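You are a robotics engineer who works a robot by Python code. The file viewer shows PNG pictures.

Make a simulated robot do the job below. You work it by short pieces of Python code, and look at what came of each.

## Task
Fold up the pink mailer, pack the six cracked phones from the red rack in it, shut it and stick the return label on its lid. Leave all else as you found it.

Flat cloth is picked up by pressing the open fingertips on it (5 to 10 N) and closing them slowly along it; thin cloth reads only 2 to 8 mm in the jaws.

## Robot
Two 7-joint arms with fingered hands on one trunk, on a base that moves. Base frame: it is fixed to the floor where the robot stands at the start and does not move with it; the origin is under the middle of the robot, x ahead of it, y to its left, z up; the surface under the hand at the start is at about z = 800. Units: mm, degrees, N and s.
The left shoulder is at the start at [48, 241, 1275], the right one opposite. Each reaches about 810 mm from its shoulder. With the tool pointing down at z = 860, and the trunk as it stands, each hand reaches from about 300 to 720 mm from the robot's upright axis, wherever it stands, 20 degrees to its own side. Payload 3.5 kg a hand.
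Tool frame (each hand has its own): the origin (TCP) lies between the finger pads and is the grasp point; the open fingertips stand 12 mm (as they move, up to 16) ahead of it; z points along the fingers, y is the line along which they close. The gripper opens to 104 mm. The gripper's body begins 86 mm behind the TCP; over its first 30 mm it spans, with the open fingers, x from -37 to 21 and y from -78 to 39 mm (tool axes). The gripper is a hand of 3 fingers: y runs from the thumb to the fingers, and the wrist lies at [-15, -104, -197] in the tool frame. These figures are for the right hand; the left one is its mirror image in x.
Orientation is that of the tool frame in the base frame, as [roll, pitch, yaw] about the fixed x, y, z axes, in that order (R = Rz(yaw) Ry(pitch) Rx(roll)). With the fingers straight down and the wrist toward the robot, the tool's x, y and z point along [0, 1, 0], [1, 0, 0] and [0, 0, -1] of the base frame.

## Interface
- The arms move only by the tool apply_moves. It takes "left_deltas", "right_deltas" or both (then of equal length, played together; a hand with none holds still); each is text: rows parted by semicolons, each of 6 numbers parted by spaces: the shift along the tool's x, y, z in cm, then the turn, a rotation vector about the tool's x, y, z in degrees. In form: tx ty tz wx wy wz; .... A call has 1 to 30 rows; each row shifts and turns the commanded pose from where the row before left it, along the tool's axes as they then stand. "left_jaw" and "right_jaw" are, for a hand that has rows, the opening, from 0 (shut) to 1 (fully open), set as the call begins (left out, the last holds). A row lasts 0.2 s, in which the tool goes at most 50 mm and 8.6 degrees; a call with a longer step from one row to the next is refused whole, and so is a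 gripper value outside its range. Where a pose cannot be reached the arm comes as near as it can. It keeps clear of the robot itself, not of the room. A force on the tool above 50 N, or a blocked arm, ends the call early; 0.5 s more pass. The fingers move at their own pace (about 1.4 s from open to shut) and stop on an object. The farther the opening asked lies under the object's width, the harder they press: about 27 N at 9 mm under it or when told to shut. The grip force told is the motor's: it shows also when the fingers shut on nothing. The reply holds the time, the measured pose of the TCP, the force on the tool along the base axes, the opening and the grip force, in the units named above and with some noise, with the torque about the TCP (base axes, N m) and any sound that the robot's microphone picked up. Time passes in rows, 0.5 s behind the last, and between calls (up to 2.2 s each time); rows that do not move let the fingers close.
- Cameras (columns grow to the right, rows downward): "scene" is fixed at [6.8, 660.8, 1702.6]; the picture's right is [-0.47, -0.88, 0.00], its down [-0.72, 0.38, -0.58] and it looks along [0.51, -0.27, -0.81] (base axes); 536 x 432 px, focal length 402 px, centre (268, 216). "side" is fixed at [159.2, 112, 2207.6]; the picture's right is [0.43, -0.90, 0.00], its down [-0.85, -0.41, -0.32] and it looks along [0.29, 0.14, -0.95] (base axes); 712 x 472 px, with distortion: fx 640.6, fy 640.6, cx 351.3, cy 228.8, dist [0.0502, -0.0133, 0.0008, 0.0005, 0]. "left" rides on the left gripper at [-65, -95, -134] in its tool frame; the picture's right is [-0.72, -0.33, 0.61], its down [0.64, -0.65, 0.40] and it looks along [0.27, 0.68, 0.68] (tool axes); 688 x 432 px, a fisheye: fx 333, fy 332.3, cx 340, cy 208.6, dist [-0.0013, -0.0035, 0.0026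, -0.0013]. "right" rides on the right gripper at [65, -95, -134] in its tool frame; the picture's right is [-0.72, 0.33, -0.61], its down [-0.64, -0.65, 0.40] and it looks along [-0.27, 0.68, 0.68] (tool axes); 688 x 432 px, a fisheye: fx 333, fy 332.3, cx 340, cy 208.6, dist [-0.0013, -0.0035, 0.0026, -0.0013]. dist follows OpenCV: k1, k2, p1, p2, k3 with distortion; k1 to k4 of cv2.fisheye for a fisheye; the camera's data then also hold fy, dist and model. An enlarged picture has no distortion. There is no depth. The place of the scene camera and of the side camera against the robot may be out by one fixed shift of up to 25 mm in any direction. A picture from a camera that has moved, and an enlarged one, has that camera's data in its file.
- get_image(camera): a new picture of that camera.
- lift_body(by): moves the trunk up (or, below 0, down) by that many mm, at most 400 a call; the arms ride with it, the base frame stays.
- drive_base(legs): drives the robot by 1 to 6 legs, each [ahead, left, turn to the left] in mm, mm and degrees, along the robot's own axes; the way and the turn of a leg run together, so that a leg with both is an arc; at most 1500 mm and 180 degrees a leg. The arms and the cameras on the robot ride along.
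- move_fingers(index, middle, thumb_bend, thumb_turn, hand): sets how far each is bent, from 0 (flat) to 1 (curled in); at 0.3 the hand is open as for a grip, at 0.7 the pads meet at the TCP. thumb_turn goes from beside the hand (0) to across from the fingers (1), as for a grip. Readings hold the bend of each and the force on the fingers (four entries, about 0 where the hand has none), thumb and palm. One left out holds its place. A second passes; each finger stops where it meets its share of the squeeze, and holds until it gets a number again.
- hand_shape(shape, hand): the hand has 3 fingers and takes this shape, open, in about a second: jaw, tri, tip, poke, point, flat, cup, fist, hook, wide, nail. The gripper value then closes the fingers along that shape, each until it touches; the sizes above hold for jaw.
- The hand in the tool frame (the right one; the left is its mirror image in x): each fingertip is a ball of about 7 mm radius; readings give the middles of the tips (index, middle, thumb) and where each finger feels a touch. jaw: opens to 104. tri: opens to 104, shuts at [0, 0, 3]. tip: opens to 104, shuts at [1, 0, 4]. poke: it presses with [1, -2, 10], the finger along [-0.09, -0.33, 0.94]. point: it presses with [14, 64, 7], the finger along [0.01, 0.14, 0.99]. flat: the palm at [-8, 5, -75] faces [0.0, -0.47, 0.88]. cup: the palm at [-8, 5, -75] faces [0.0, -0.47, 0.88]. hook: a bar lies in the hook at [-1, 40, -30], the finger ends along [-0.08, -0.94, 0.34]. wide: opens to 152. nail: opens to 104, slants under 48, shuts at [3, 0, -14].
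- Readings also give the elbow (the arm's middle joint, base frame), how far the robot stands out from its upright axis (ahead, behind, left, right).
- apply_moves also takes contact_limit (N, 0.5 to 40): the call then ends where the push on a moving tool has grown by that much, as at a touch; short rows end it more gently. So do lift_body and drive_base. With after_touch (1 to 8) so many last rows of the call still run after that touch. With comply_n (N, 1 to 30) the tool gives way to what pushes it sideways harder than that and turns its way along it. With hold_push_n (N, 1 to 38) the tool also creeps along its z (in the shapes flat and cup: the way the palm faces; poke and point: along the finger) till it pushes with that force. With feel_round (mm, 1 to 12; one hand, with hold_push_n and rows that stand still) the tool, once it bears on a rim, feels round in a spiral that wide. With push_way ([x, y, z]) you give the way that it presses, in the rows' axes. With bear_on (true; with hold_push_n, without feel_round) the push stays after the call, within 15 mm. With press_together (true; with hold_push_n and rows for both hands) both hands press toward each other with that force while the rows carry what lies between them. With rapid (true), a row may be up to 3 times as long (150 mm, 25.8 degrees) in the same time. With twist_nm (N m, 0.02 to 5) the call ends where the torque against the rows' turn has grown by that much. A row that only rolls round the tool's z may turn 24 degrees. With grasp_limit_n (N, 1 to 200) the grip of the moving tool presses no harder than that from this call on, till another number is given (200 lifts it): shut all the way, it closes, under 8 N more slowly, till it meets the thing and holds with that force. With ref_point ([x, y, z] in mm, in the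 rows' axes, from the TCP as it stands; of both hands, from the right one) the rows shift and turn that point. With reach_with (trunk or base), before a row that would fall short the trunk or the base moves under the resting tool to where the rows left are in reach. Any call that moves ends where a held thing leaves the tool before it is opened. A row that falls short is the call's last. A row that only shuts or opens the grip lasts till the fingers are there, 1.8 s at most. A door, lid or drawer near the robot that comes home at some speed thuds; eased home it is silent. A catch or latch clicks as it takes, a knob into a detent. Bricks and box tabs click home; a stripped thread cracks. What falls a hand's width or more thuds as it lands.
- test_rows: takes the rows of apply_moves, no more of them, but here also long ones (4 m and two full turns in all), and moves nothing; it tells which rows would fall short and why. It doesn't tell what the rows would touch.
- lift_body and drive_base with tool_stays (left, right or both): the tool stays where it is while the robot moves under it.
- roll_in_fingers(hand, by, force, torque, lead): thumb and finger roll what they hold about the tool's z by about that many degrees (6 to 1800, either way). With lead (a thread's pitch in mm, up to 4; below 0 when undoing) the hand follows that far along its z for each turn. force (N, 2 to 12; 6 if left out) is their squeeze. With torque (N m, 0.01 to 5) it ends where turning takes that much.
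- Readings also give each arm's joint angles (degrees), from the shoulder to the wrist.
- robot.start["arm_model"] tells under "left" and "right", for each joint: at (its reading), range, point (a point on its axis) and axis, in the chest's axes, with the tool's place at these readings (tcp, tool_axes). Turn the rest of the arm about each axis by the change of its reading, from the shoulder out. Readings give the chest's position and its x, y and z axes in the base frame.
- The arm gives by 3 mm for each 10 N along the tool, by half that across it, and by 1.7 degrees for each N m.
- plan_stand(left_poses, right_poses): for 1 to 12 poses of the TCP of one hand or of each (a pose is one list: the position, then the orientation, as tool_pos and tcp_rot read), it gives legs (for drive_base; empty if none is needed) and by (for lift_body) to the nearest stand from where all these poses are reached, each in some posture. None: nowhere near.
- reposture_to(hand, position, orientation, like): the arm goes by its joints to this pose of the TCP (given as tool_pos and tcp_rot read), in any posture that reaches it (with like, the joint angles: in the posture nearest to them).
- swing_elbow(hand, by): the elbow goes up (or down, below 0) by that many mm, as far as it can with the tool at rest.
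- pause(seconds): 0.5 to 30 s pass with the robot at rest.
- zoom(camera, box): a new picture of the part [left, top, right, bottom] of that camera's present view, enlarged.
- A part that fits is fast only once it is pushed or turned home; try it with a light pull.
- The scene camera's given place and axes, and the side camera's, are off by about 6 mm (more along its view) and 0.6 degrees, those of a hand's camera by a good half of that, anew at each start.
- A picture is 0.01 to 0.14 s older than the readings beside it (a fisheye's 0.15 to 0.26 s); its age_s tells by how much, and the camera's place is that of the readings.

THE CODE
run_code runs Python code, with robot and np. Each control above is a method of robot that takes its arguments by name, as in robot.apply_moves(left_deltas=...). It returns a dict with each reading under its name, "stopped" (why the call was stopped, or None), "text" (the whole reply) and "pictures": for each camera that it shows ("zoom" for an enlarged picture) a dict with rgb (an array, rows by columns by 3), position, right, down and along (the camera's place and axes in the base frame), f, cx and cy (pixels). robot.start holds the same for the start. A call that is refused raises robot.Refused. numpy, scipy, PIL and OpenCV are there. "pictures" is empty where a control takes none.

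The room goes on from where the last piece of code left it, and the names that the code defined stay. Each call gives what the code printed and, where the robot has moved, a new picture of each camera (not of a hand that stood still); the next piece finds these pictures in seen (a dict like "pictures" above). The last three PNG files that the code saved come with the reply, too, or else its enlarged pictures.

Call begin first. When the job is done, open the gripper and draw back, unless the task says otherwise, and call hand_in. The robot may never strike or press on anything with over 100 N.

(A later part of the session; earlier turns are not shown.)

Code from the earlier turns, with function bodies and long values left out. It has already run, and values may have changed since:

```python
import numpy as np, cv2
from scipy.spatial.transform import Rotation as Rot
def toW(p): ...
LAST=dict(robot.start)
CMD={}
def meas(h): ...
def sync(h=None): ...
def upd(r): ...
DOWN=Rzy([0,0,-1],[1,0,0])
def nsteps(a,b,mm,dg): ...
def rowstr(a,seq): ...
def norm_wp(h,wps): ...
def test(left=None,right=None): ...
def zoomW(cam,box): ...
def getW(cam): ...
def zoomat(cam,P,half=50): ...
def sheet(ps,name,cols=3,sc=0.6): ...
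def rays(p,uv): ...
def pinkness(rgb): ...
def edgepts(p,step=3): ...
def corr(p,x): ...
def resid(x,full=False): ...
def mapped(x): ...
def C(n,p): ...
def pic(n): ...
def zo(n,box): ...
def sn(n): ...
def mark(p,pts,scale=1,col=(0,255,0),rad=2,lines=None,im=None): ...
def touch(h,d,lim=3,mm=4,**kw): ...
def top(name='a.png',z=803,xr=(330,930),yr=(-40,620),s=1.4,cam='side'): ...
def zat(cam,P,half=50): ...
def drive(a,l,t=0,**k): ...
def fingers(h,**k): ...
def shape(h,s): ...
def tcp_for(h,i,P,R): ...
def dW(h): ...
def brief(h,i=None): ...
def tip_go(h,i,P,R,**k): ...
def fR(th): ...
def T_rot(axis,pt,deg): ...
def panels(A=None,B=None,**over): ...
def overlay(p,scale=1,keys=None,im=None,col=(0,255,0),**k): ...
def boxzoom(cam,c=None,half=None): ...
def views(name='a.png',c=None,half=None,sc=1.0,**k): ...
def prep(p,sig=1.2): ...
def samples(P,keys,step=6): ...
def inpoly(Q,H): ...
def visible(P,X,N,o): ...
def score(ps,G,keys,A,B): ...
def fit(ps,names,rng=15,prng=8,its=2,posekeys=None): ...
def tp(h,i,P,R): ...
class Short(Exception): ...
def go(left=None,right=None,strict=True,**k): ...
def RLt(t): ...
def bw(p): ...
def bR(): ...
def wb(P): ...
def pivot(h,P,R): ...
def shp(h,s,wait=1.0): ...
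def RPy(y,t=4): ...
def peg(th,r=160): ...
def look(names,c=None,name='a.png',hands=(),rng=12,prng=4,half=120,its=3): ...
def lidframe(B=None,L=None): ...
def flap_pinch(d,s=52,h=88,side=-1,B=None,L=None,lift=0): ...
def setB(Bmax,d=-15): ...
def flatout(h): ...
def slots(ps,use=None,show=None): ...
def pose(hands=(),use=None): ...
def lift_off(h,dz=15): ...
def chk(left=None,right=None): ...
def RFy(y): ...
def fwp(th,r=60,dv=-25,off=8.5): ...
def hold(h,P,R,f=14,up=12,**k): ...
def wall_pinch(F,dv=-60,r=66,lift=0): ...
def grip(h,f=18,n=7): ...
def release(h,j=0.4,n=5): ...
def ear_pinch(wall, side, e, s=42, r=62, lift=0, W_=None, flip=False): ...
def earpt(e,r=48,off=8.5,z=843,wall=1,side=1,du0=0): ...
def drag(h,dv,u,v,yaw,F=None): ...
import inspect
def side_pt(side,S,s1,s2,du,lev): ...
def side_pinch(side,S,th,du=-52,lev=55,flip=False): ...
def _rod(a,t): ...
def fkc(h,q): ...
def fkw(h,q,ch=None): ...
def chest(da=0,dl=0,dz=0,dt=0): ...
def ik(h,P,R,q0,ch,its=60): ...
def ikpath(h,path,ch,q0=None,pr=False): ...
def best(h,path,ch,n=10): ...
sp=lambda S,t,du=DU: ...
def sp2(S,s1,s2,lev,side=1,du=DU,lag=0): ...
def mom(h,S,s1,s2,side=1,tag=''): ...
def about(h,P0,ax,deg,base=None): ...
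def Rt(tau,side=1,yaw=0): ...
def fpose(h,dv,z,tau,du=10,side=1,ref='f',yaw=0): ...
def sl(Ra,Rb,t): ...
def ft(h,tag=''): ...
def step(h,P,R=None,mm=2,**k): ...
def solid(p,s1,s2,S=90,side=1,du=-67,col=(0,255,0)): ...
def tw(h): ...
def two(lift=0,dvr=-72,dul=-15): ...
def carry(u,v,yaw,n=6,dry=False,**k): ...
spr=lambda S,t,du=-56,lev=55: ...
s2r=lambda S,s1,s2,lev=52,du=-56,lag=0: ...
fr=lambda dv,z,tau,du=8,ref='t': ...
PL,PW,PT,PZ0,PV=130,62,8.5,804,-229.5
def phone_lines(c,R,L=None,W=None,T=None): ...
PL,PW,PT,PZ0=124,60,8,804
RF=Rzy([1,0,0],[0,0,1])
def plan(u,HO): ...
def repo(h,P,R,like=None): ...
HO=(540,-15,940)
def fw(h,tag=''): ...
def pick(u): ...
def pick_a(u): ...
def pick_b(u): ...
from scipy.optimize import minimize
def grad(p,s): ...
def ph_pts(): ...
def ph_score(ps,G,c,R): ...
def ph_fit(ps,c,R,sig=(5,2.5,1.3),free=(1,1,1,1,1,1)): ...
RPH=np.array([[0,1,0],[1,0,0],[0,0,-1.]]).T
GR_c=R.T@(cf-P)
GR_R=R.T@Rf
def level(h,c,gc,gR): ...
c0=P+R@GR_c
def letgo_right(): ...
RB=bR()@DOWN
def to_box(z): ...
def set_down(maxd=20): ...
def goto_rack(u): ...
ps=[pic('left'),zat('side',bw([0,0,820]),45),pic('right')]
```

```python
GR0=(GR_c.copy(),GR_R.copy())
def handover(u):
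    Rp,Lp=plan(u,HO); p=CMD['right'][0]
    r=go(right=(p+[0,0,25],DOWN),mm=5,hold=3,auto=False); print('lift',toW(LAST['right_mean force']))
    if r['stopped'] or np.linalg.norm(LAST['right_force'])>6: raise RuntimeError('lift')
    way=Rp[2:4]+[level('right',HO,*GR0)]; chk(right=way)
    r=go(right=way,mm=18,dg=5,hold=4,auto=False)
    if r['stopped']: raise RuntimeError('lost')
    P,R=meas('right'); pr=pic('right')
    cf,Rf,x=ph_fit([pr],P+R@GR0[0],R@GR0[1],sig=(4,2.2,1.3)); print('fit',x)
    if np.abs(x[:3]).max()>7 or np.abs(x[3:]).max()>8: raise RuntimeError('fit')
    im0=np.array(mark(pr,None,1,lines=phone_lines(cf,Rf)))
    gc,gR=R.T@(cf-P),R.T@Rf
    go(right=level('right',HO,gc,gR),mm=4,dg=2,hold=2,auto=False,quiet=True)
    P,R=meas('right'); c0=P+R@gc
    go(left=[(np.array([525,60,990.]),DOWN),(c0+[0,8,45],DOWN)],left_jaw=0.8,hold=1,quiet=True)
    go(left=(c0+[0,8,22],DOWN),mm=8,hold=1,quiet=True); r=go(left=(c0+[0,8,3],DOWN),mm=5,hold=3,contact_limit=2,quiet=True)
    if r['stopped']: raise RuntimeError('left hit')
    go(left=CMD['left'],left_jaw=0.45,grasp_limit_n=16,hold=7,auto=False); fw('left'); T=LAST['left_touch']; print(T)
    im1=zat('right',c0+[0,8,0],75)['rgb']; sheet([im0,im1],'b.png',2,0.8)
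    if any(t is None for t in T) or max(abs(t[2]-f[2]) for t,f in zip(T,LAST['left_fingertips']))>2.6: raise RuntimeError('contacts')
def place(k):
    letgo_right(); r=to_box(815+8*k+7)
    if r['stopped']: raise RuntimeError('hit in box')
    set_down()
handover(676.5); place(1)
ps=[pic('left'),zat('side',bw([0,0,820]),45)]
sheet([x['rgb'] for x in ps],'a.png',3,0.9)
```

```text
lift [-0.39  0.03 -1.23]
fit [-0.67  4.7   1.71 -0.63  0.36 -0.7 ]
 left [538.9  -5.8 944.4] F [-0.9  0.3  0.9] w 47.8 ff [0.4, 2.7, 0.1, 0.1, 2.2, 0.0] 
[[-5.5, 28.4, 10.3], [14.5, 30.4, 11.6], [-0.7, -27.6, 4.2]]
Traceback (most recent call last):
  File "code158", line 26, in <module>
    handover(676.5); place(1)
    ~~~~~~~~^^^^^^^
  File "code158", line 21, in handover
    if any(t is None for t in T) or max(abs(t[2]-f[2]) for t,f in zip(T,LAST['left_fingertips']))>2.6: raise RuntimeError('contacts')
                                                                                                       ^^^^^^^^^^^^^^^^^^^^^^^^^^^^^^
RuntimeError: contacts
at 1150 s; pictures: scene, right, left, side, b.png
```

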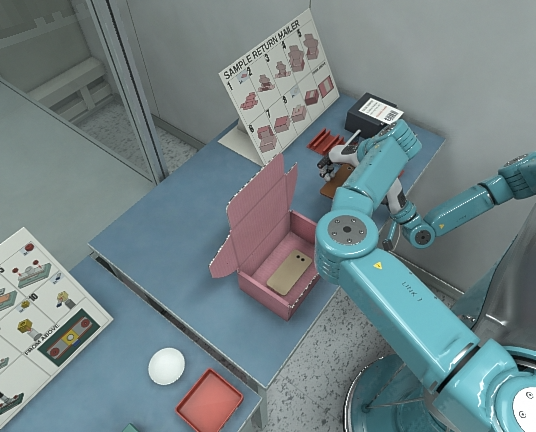

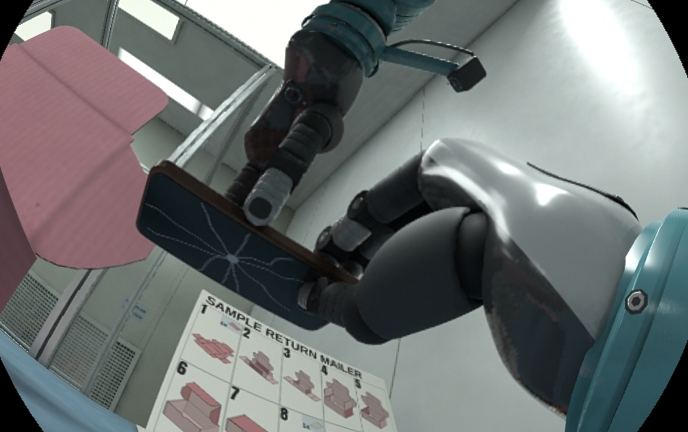

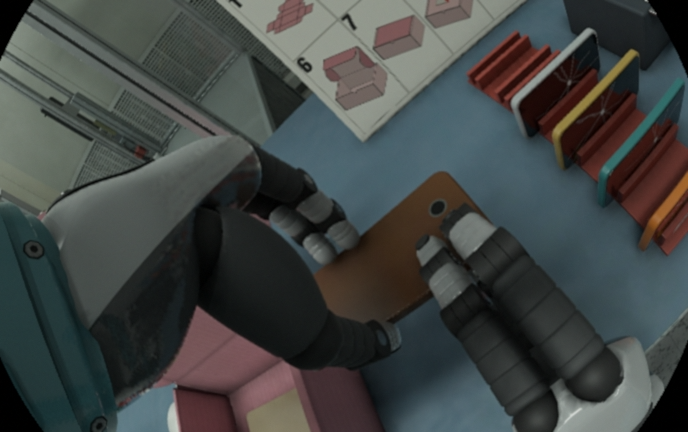

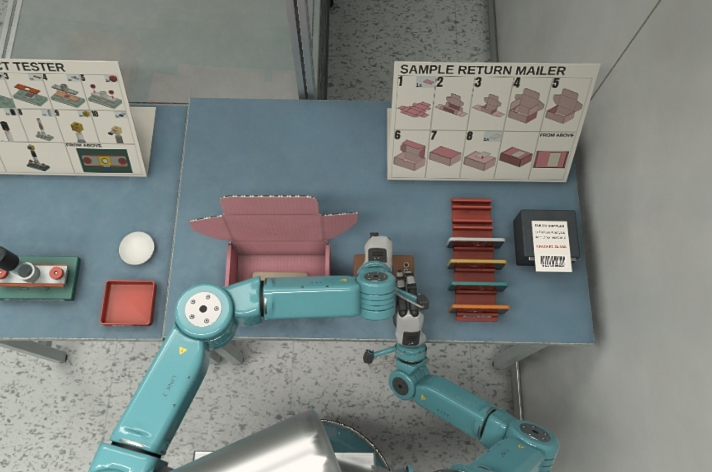

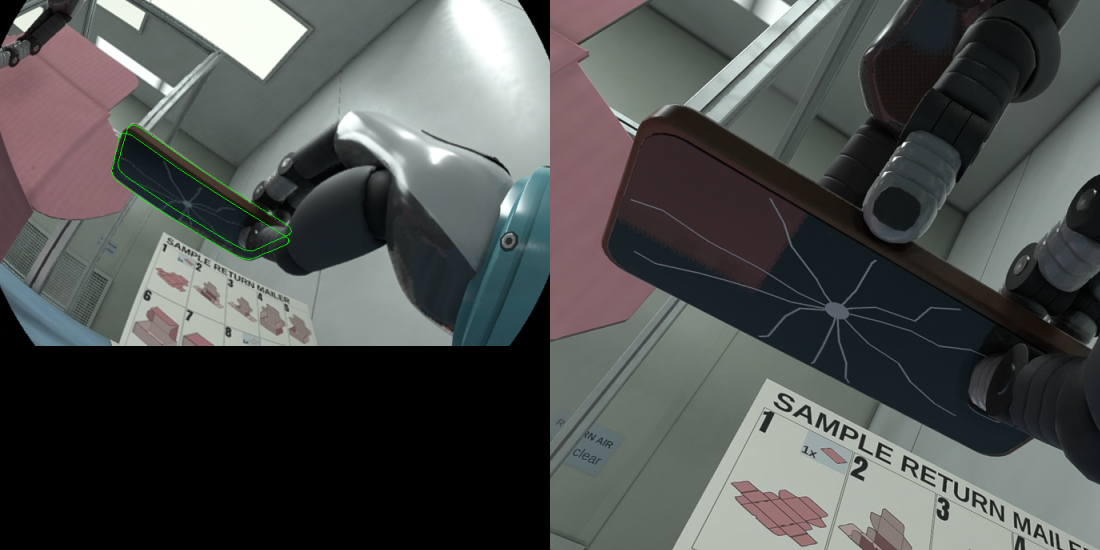

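```python
def ph_fit2(pr,P,R,g0,sig=(5,2.5,1.3)):
    piv=np.array([0,0.2,3.5]); gc,gR=g0; off=gR.T@(gc-piv); off[2]=0
    def mk(x):
        Rr=Rot.from_rotvec(np.radians(x[2:])).as_matrix()@gR; return piv+Rr@(off+[x[0],x[1],0]),Rr
    x=np.zeros(5)
    for s in sig:
        G=[grad(pr,s)]
        def f(x):
            c,Rr=mk(x); return -ph_score([pr],G,P+R@c,R@Rr)+0.02*(x**2).sum()
        x=minimize(f,x,method='Nelder-Mead',options=dict(initial_simplex=np.vstack([x,x+np.eye(5)*s*0.8]),maxfev=300,xatol=0.1,fatol=0.05)).x
    return mk(x)+(x,)
def regrasp(g0,dz=1.0,lim=(7,9)):
    P,R=meas('right'); pr=pic('right')
    gc,gR,x=ph_fit2(pr,P,R,g0); print('fit',x,gc)
    im0=np.array(mark(pr,None,1.2,lines=phone_lines(P+R@gc,R@gR))); sheet([im0],'b.png',1,1)
    if np.abs(x[:2]).max()>lim[0] or np.abs(x[2:]).max()>lim[1]: raise RuntimeError('fit')
    go(right=level('right',HO,gc,gR),mm=4,dg=2,hold=2,auto=False,quiet=True)
    P,R=meas('right'); c0=P+R@gc
    go(left=(c0+[0,8,45],DOWN),left_jaw=0.8,hold=1,quiet=True)
    go(left=(c0+[0,8,22],DOWN),mm=8,hold=1,quiet=True); r=go(left=(c0+[0,8,dz],DOWN),mm=5,hold=3,contact_limit=2,quiet=True)
    if r['stopped']: raise RuntimeError('left hit')
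    print('left rel',meas('left')[0]-c0)
    go(left=CMD['left'],left_jaw=0.45,grasp_limit_n=16,hold=7,auto=False); fw('left'); T=LAST['left_touch']; print(T)
    im1=zat('right',c0+[0,8,0],75)['rgb']; sheet([im0,im1],'b.png',2,0.8)
    if any(t is None for t in T) or max(t[2]-f[2] for t,f in zip(T,LAST['left_fingertips']))>2.2 or LAST['left_finger forces'][4]<10: raise RuntimeError('contacts')
go(left=CMD['left'],left_jaw=0.8,hold=4,auto=False); go(left=(CMD['left'][0]+[0,0,45],None),mm=8,hold=3); fw('right')
regrasp(GR0,lim=(9,20))
```

```text
right [520.9 -54.6 936.5] F [ 0.3 -0.3 -1.9] w 1.8 ff [15.9, 7.4, 0.0, 0.0, 24.6, 0.0] 
fit [ 3.03 -2.44  1.27 -2.56  8.99] [35.98  2.24 20.42]
left rel [-2.07  9.2   1.24]
 left [535.9  -6.  940.8] F [1.2 0.4 1.5] w 42.4 ff [1.1, 0.0, 0.1, 0.1, 0.5, 0.0] 
[[-9.0, 30.2, 10.8], None, [-1.0, -28.0, 10.2]]
Traceback (most recent call last):
  File "code159", line 27, in <module>
    regrasp(GR0,lim=(9,20))
    ~~~~~~~^^^^^^^^^^^^^^^^
  File "code159", line 25, in regrasp
    if any(t is None for t in T) or max(t[2]-f[2] for t,f in zip(T,LAST['left_fingertips']))>2.2 or LAST['left_finger forces'][4]<10: raise RuntimeError('contacts')
                                                                                                                                      ^^^^^^^^^^^^^^^^^^^^^^^^^^^^^^
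RuntimeError: contacts
at 1162 s; pictures: scene, right, left, side, b.png
```

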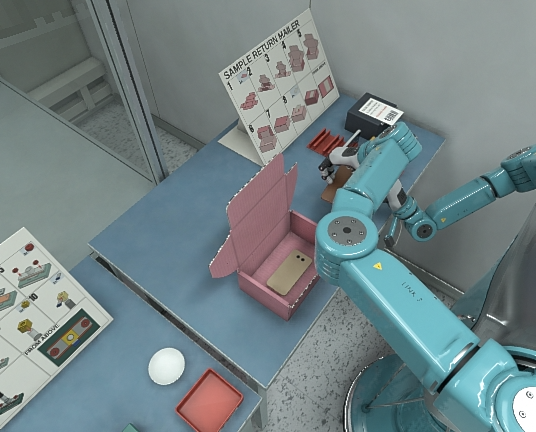

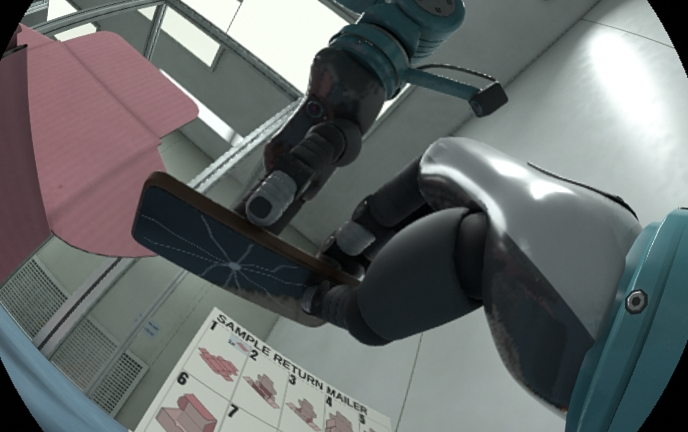

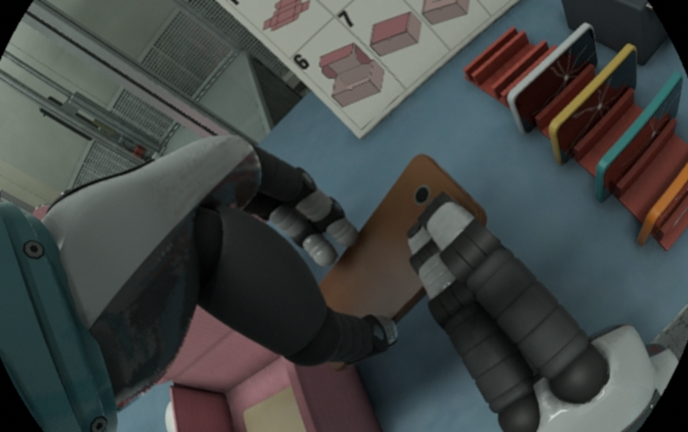

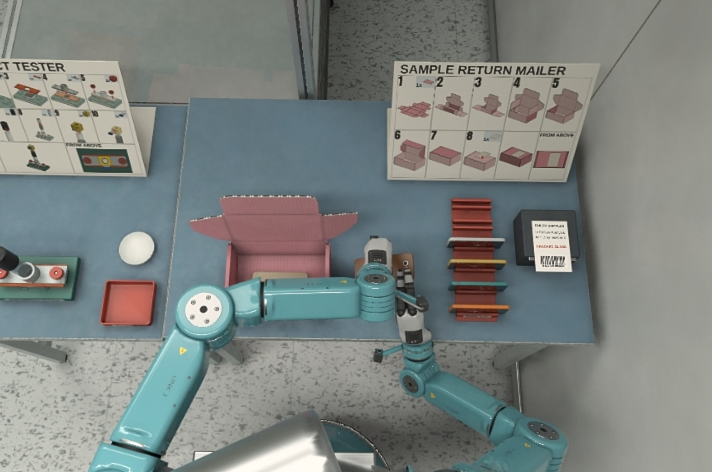

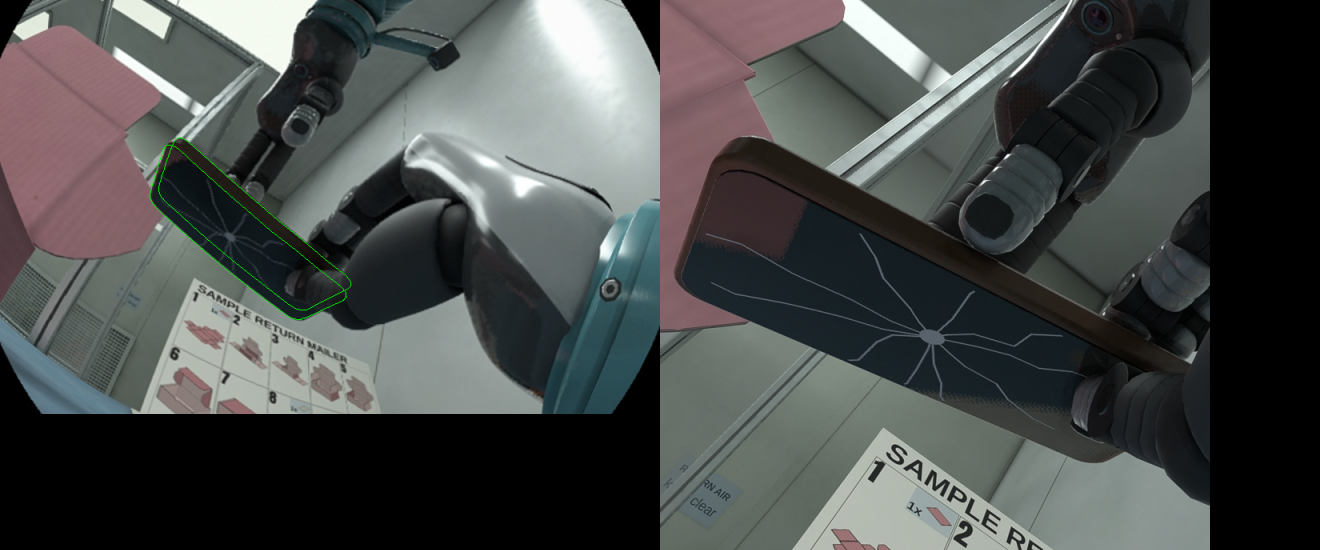

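```python
print(LAST['right_fingertips'],LAST['right_touch'],LAST['right_finger forces'],LAST['right_bend'])
ims=[]
go(left=CMD['left'],left_jaw=0.85,hold=8,auto=False); ims.append(pic('right')['rgb']); print(LAST['right_fingertips'],LAST['right_touch'],LAST['right_finger forces'])
go(left=(CMD['left'][0]+[0,0,45],None),mm=8,hold=3); ims.append(pic('right')['rgb']); print(LAST['right_fingertips'],LAST['right_touch'],LAST['right_finger forces'])
for i in range(2):
    upd(robot.pause(seconds=2)); ims.append(pic('right')['rgb']); print(LAST['right_fingertips'],LAST['right_touch'],LAST['right_finger forces'])
sheet(ims,'a.png',2,1)
```

```text
[[4.2, 6.4, 4.4], [-9.7, 9.7, 4.4], [-0.9, -9.0, 2.4]] [[3.2, 2.8, 3.1], [-10.4, 4.6, 3.8], [-1.2, -4.5, 2.6]] [14.2, 8.8, 0.1, 0.0, 24.7, 0.1] [0.7, 0.68, 0.68, 1.0]
[[4.2, 6.4, 4.4], [-13.9, 9.1, 4.6], [-0.9, -9.0, 2.4]] [[3.2, 3.2, 3.1], [-13.0, 3.6, 2.2], [0.2, -5.1, 3.8]] [15.7, 7.4, 0.1, 0.1, 24.4, 0.0]
[[4.2, 6.4, 4.4], [-13.9, 9.1, 4.6], [-0.8, -10.2, 2.9]] [[3.2, 2.6, 2.8], [-13.1, 4.4, 2.8], [-1.1, -5.0, 3.1]] [14.3, 7.4, 0.0, 0.0, 23.0, 0.0]
[[4.2, 6.4, 4.4], [-13.9, 9.1, 4.6], [-0.8, -10.2, 2.9]] [[3.3, 3.5, 2.3], [-12.9, 3.9, 3.0], [-1.3, -4.6, 3.2]] [14.4, 7.5, 0.1, 0.0, 22.9, 0.1]
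[[4.2, 6.4, 4.4], [-13.9, 9.1, 4.6], [-2.1, -9.1, 3.1]] [[2.9, 2.3, 2.8], [-14.0, 4.4, 2.9], [-0.8, -5.2, 2.7]] [14.5, 8.2, 0.0, 0.0, 24.0, 0.0]
at 1170 s; pictures: scene, left, side, a.png
```

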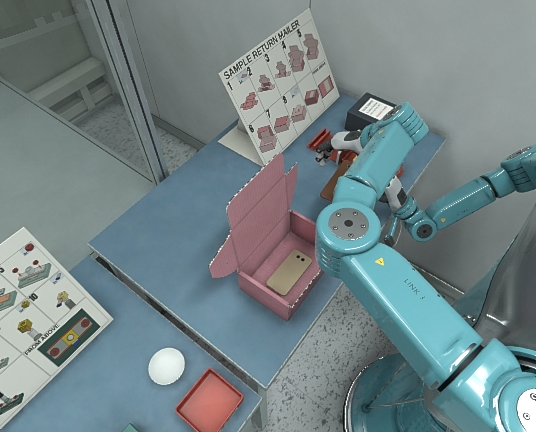

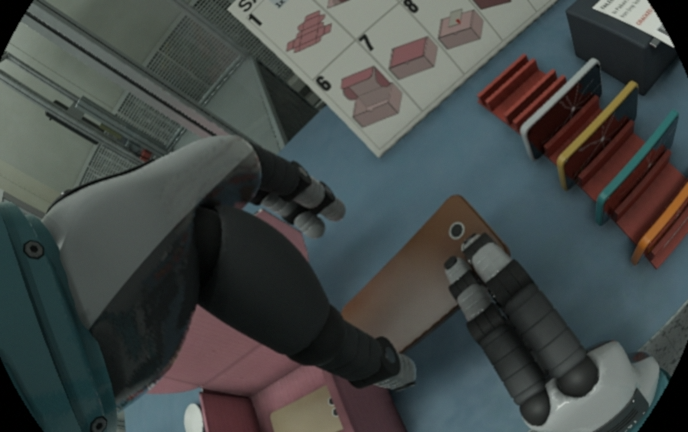

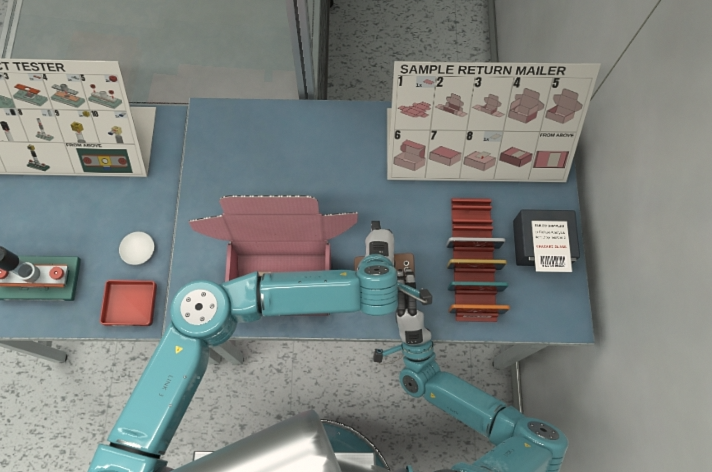

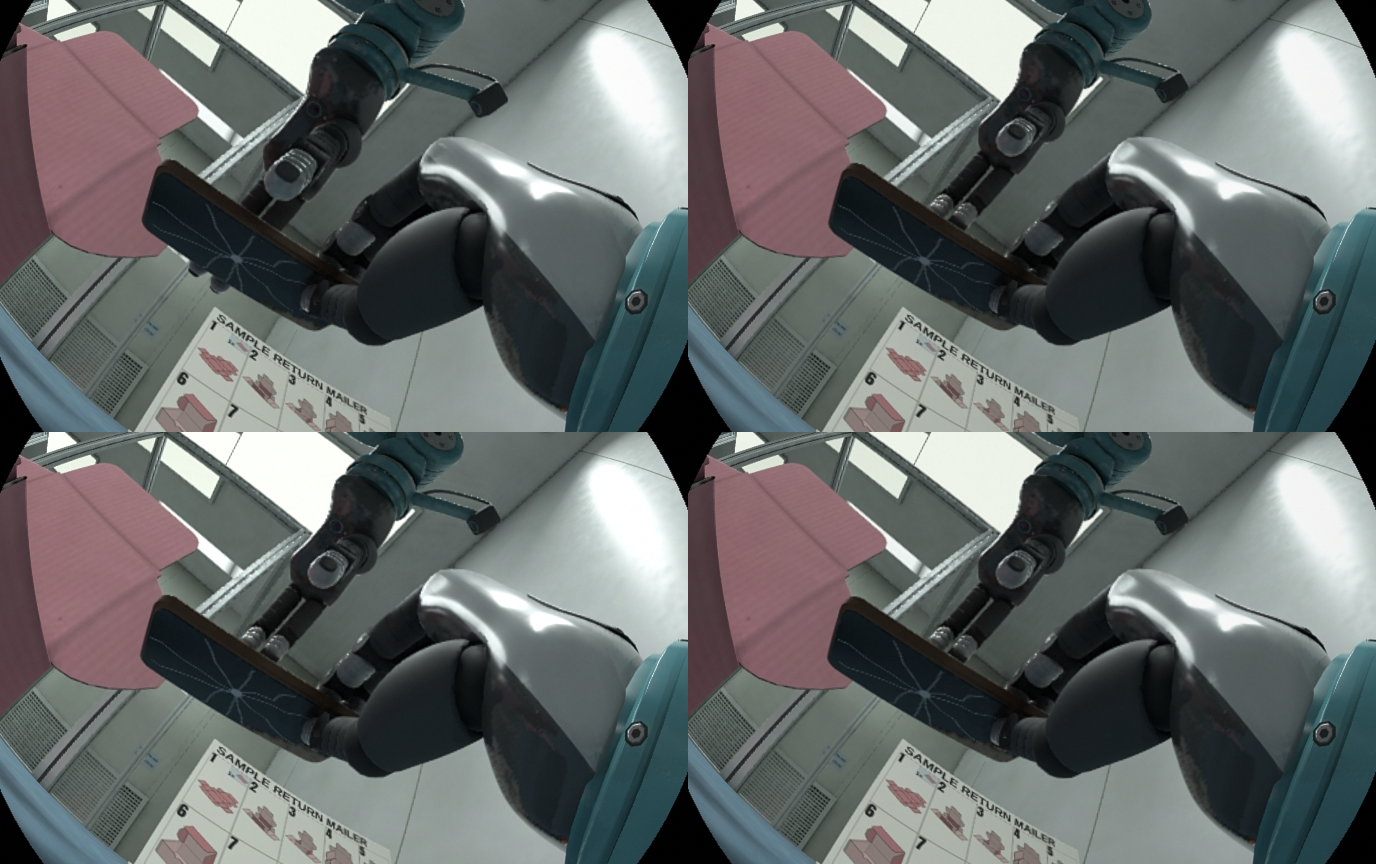

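```python
def regrasp(g0,dz=2.0):
    g=g0
    for it in range(3):
        P,R=meas('right'); pr=pic('right')
        gc,gR,x=ph_fit2(pr,P,R,g); g=(gc,gR); err=np.degrees(Rot.from_matrix(R@gR@RPH.T).as_rotvec()); print('fit',x,gc,'tilt',err)
        im0=np.array(mark(pr,None,1.2,lines=phone_lines(P+R@gc,R@gR))); sheet([im0],'b.png',1,1)
        if np.abs(x[:2]).max()>8 or np.abs(x[2:]).max()>12: raise RuntimeError('fit')
        if it and np.abs(err).max()<2: break
        go(right=level('right',HO,gc,gR),mm=4,dg=2,hold=4,auto=False,quiet=True)
    P,R=meas('right'); c0=P+R@gc
    go(left=(c0+[0,8,45],DOWN),left_jaw=0.8,hold=1,quiet=True)
    go(left=(c0+[0,8,22],DOWN),mm=8,hold=1,quiet=True); r=go(left=(c0+[0,8,dz],DOWN),mm=5,hold=3,contact_limit=2,quiet=True)
    if r['stopped']: raise RuntimeError('left hit')
    P,R=meas('right'); gc,gR,x=ph_fit2(pic('right'),P,R,g,sig=(2.5,1.3)); c1=P+R@gc; e=c1+[0,8,dz]-meas('left')[0]; print('fit2',x,'corr',e)
    if abs(e[2])>1: go(left=(CMD['left'][0]+[0,0,np.clip(e[2],-4,4)],None),mm=2,hold=2,auto=False,quiet=True)
    go(left=CMD['left'],left_jaw=0.45,grasp_limit_n=16,hold=7,auto=False); fw('left'); T=LAST['left_touch']; print(T)
    im1=zat('right',c0+[0,8,0],75)['rgb']; sheet([im0,im1],'b.png',2,0.8)
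    if any(t is None for t in T) or max(t[2]-f[2] for t,f in zip(T,LAST['left_fingertips']))>2.2 or LAST['left_finger forces'][4]<10: raise RuntimeError('contacts')
regrasp(GR0)
```

```text
fit [ 1.92 -1.23  2.14 -3.19 -0.58] [34.42 -4.07 21.76] tilt [-9.28 -0.07 -1.02]
fit [ 0.28 -0.72  0.83  0.07 -1.46] [34.67 -5.18 20.96] tilt [-1.44  0.26  0.16]
fit2 [-0.5  -0.13 -0.76  0.07  0.82] corr [-0.5  -0.75  0.95]
 left [539.3  -7.  940.2] F [-0.   0.2  0.7] w 50.8 ff [7.5, 5.2, 0.0, 0.1, 12.4, 0.0] 
[[-5.5, 27.1, 4.5], [10.6, 27.2, 3.5], [-0.2, -31.0, 3.1]]
at 1178 s; pictures: scene, right, left, side, b.png
```

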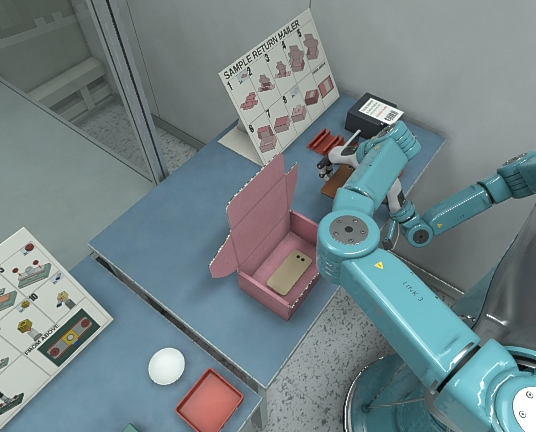

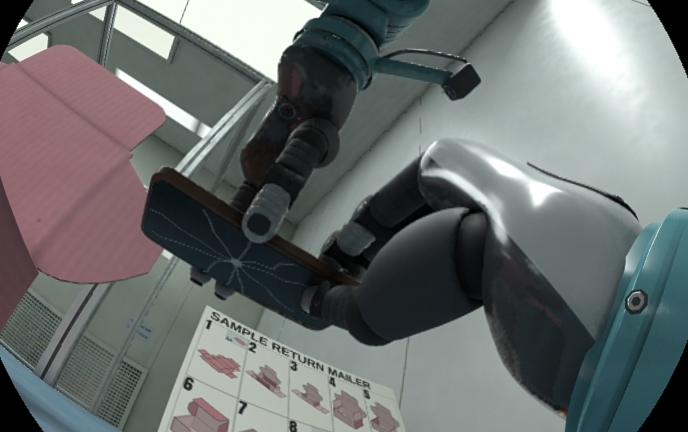

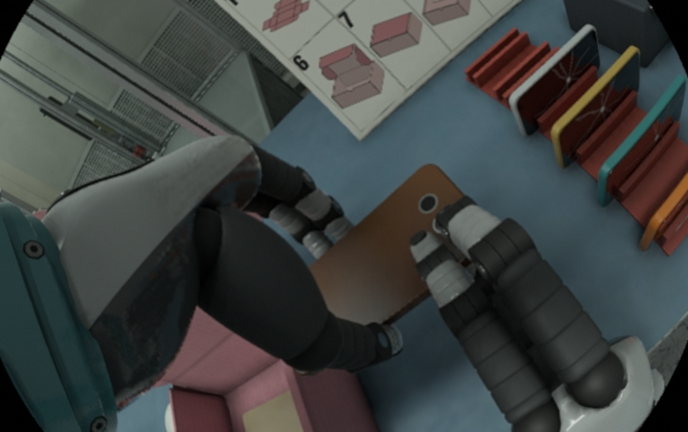

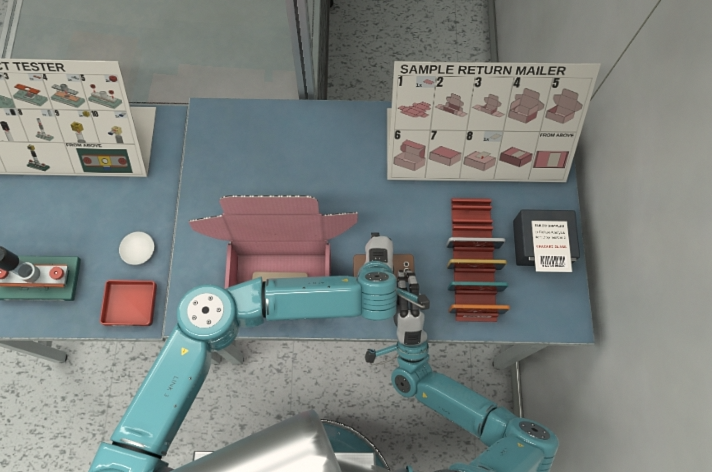

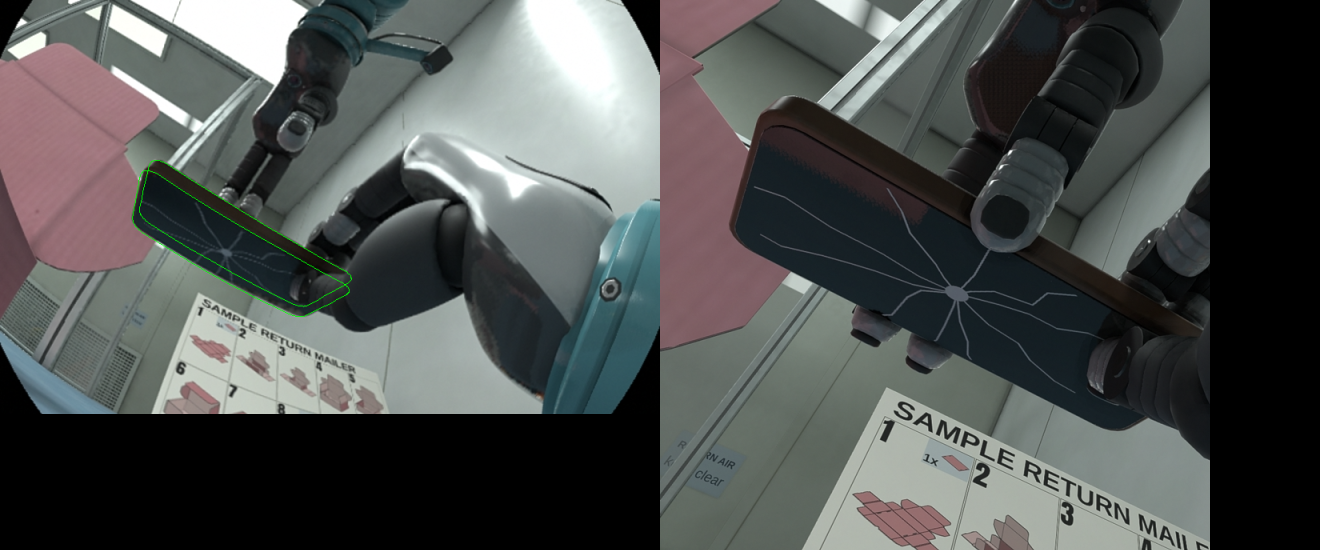

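```python
place(1)
ims=[pic('left')['rgb']]
OFF=31; LO=11
def plan(u,HO):
    HO=np.array(HO,float); g=np.array([u,PV-OFF,PZ0+PW-12])
    Rp=[(g+[0,0,45],DOWN),(g,DOWN),(g+[0,0,85],DOWN),((g+[0,0,110]+HO+[-17,-OFF,0])/2,sl(DOWN,RF,0.4)),(HO+[-17,-OFF,0],RF),(HO+[-62,-OFF,0],RF)]
    return Rp,None
GR0=(np.array([29.5,-3,22.]),GR_R.copy())
src=inspect.getsource(regrasp).replace('[0,8,','[0,LO,'); exec(src)
def handover(u):
    Rp,_=plan(u,HO); p=CMD['right'][0]
    r=go(right=(p+[0,0,25],DOWN),mm=5,hold=3,auto=False); print('lift',toW(LAST['right_mean force']))
    if r['stopped'] or np.linalg.norm(LAST['right_force'])>6: raise RuntimeError('lift')
    way=Rp[2:4]+[level('right',HO,*GR0)]; chk(right=way)
    r=go(right=way,mm=18,dg=5,hold=4,auto=False)
    if r['stopped']: raise RuntimeError('lost')
    go(left=[(np.array([525,60,990.]),DOWN),(np.array(HO)+[0,LO,50],DOWN)],left_jaw=0.8,hold=1,quiet=True)
    regrasp(GR0)
def to_box(z):
    r=go(left=[(bw([-6,-100,950]),DOWN),(bw([-1,12,935]),RB)],mm=18,hold=1,auto=False)
    if r['stopped']: raise RuntimeError('lost')
    go(left=(bw([-1,12,905]),RB),mm=10,hold=1)
    r=go(left=(bw([-1,12,z]),RB),mm=6,contact_limit=3,hold=2); fw('left'); print(wb(meas('left')[0]))
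    return r
goto_rack(626.5); pick_a(626.5); handover(626.5)
ims.append(zat('side',bw([0,0,820]),45)['rgb']); sheet(ims,'a.png',2,1)
```

```text
holds left [539.3  -7.1 939.8] F [-0.5  0.3 -0.5] w 50.9 ff [7.2, 5.0, 0.1, 0.0, 12.2, 0.0] 
 left [535.3 216.4 831.2] F [ 0.2  0.7 -1.1] w 51.0 ff [6.8, 5.9, 0.0, 0.0, 12.6, 0.0] 
[ -1.11   8.87 831.2 ]
down [ -0.05   9.48 818.1 ] stopped in row 10 (left hand): the force on the tool changed by as much as was asked; the commanded pose now lies on the row's line, as far along as the tool got [6.9, 6.1, 0.0, 0.0, 12.7, 0.0]
grip right 1.2 [16.9, 6.5, 0.0, 0.1, 22.7, 0.1]
lift [-0.25  0.05 -1.43]
fit [ 3.76 -0.07  1.01 -3.53  2.61] [32.18 -1.84 24.11] tilt [ 2.8   1.81 -3.82]
fit [ 1.81 -4.27 -0.97 -4.34  2.47] [33.15  0.11 22.66] tilt [ 3.11 -0.33 -4.71]
fit [-0.2   1.82 -0.04  2.6  -2.29] [33.5  -1.29 22.9 ] tilt [-1.94 -0.34  2.19]
fit2 [ 0.85 -4.69  5.75  1.77 -4.59] corr [-6.21  0.89 -4.06]
 left [538.6  -1.1 937. ] F [-1.1  0.3  0.4] w 50.3 ff [7.6, 4.2, 0.0, 0.0, 11.1, 0.0] 
[[-6.6, 27.3, 4.6], [10.7, 26.1, 3.6], [0.2, -31.9, -0.6]]
at 1229 s; pictures: scene, right, left, side, b.png, a.png
```

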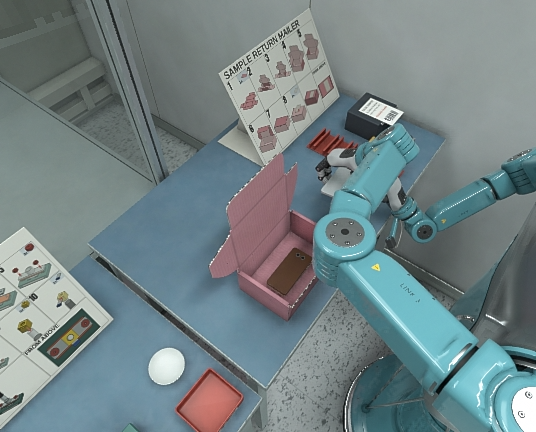

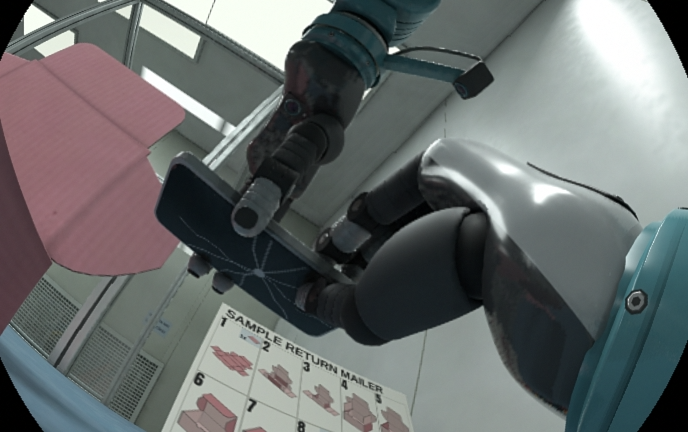

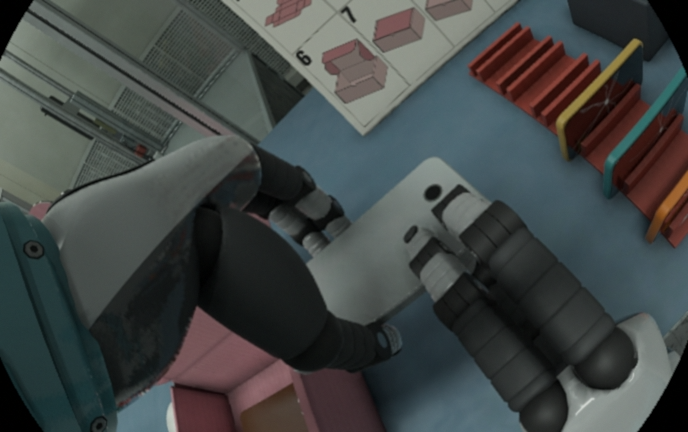

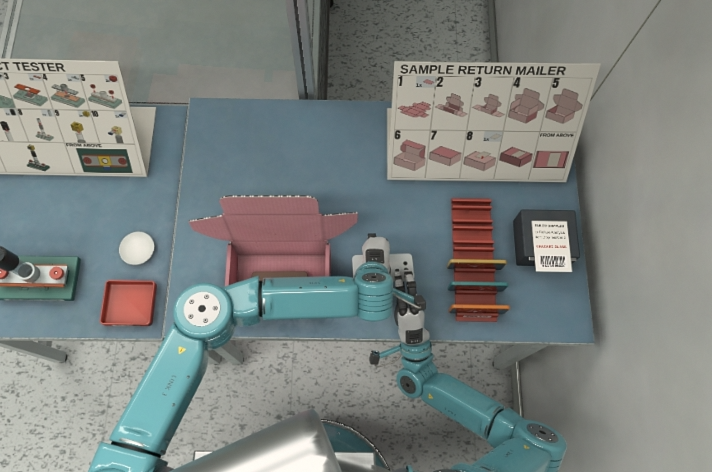

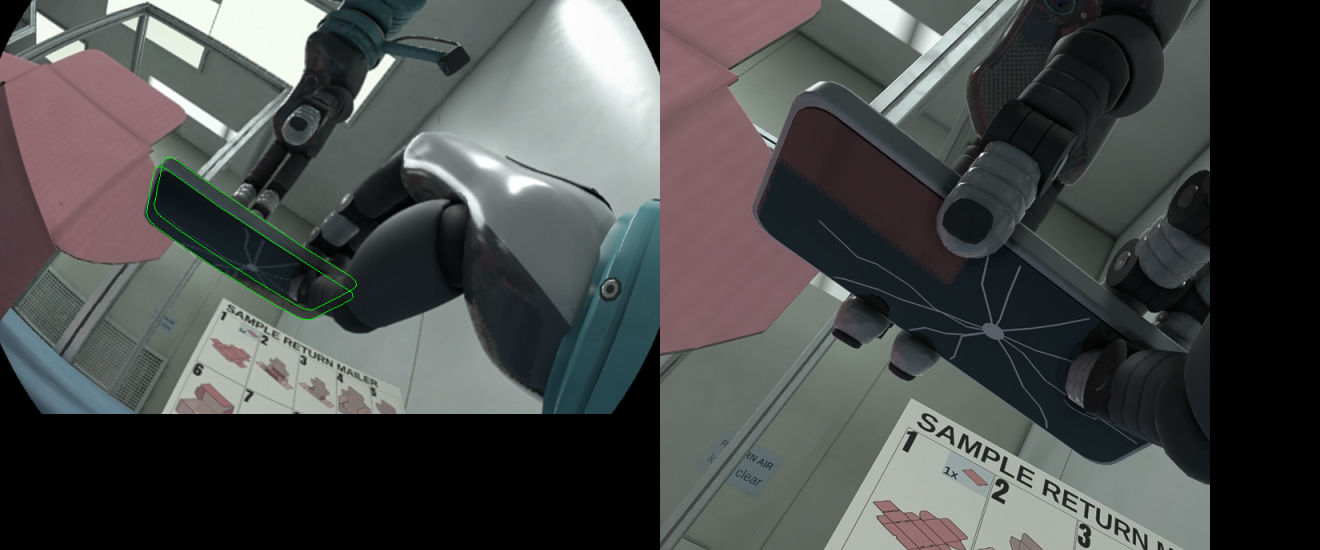

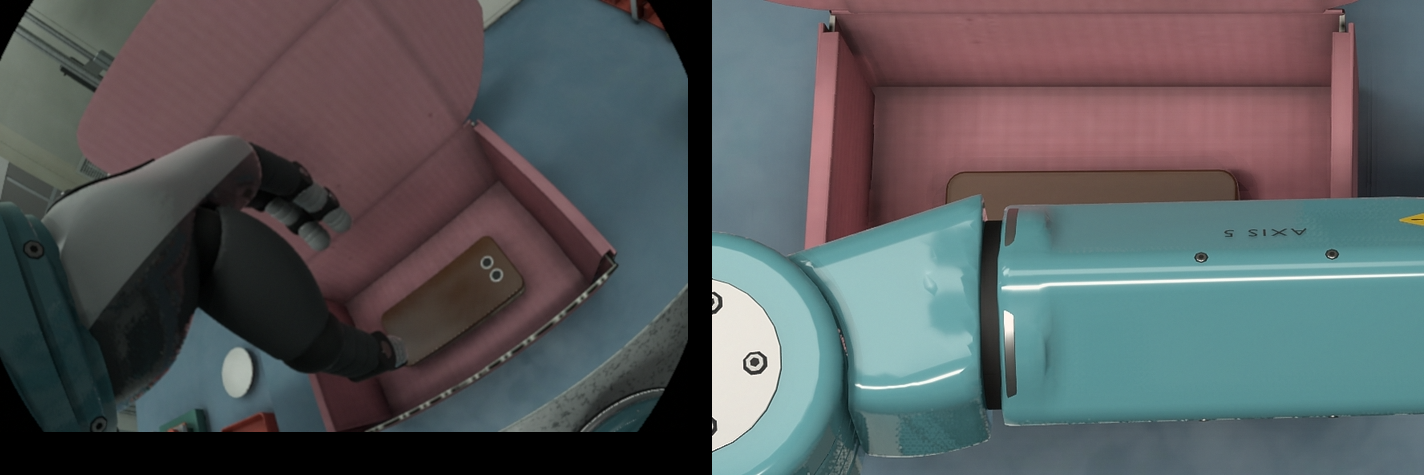

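```python
place(2)
ims=[pic('left')['rgb']]
def regrasp(g0,dz=1.5):
    g=g0; errs=[]
    for it in range(2):
        P,R=meas('right'); pr=pic('right')
        gc,gR,x=ph_fit2(pr,P,R,g,sig=(4,2.2,1.3) if it==0 else (2.5,1.3)); g=(gc,gR); err=np.degrees(Rot.from_matrix(R@gR@RPH.T).as_rotvec()); print('fit',x,gc,'tilt',err)
        im0=np.array(mark(pr,None,1.2,lines=phone_lines(P+R@gc,R@gR))); sheet([im0],'b.png',1,1)
        if np.abs(x[:2]).max()>8 or np.abs(x[2:]).max()>12: raise RuntimeError('fit')
        if it and np.abs(err).max()<2.5: break
        go(right=level('right',HO,gc,gR),mm=4,dg=2,hold=4,auto=False,quiet=True)
    P,R=meas('right'); c0=P+R@gc
    go(left=(c0+[0,LO,22],DOWN),left_jaw=0.8,mm=8,hold=1,quiet=True); r=go(left=(c0+[0,LO,dz],DOWN),mm=5,hold=3,contact_limit=2,quiet=True)
    if r['stopped']: raise RuntimeError('left hit')
    e=c0+[0,LO,dz]-meas('left')[0]
    if abs(e[2])>1.2: go(left=(CMD['left'][0]+[0,0,np.clip(e[2],-3,3)],None),mm=2,hold=2,auto=False,quiet=True)
    go(left=CMD['left'],left_jaw=0.45,grasp_limit_n=16,hold=7,auto=False); fw('left'); T=LAST['left_touch']; print(T)
    im1=zat('right',c0+[0,LO,0],75)['rgb']; sheet([im0,im1],'b.png',2,0.8)
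    if any(t is None for t in T) or max(t[2]-f[2] for t,f in zip(T,LAST['left_fingertips']))>2.2 or LAST['left_finger forces'][4]<9: raise RuntimeError('contacts')
goto_rack(576.5); pick_a(576.5); sheet(ims,'a.png',1,1); handover(576.5)
```

```text
holds left [538.5  -1.6 937.4] F [ 0.8  0.3 -0.2] w 50.1 ff [7.6, 3.4, 0.0, 0.0, 10.4, 0.0] 
dev left [ 2.62 -0.63  1.5 ]
dev left [ 0.42  2.48 -1.8 ]
 left [535.8 222.1 836.2] F [-0.   0.1 -1.3] w 50.2 ff [7.0, 3.8, 0.0, 0.1, 10.2, 0.0] 
[ -0.56  14.47 836.2 ]
down [ -0.73  12.23 825.2 ] stopped in row 9 (left hand): the force on the tool changed by as much as was asked; the commanded pose now lies on the row's line, as far along as the tool got [6.7, 3.7, 0.0, 0.0, 10.2, 0.1]
grip right 1.2 [14.9, 8.6, 0.1, 0.0, 21.7, 0.0]
lift [-0.38  0.11 -1.35]
fit [ 0.46 -0.35  2.06  1.45  1.01] [30.5  -2.83 20.81] tilt [1.1  2.21 1.57]
fit [-1.15  1.25  0.86 -0.27  0.33] [29.25 -2.96 22.12] tilt [ 0.21  0.84 -0.08]
 left [541.9  -5.6 941.6] F [ 0.7  0.4 -1. ] w 50.8 ff [8.3, 5.7, 0.0, 0.1, 13.6, 0.0] 
[[-6.7, 27.0, 3.7], [10.9, 28.5, 3.7], [0.2, -30.5, 3.5]]
at 1276 s; pictures: scene, right, left, side, a.png, b.png
```

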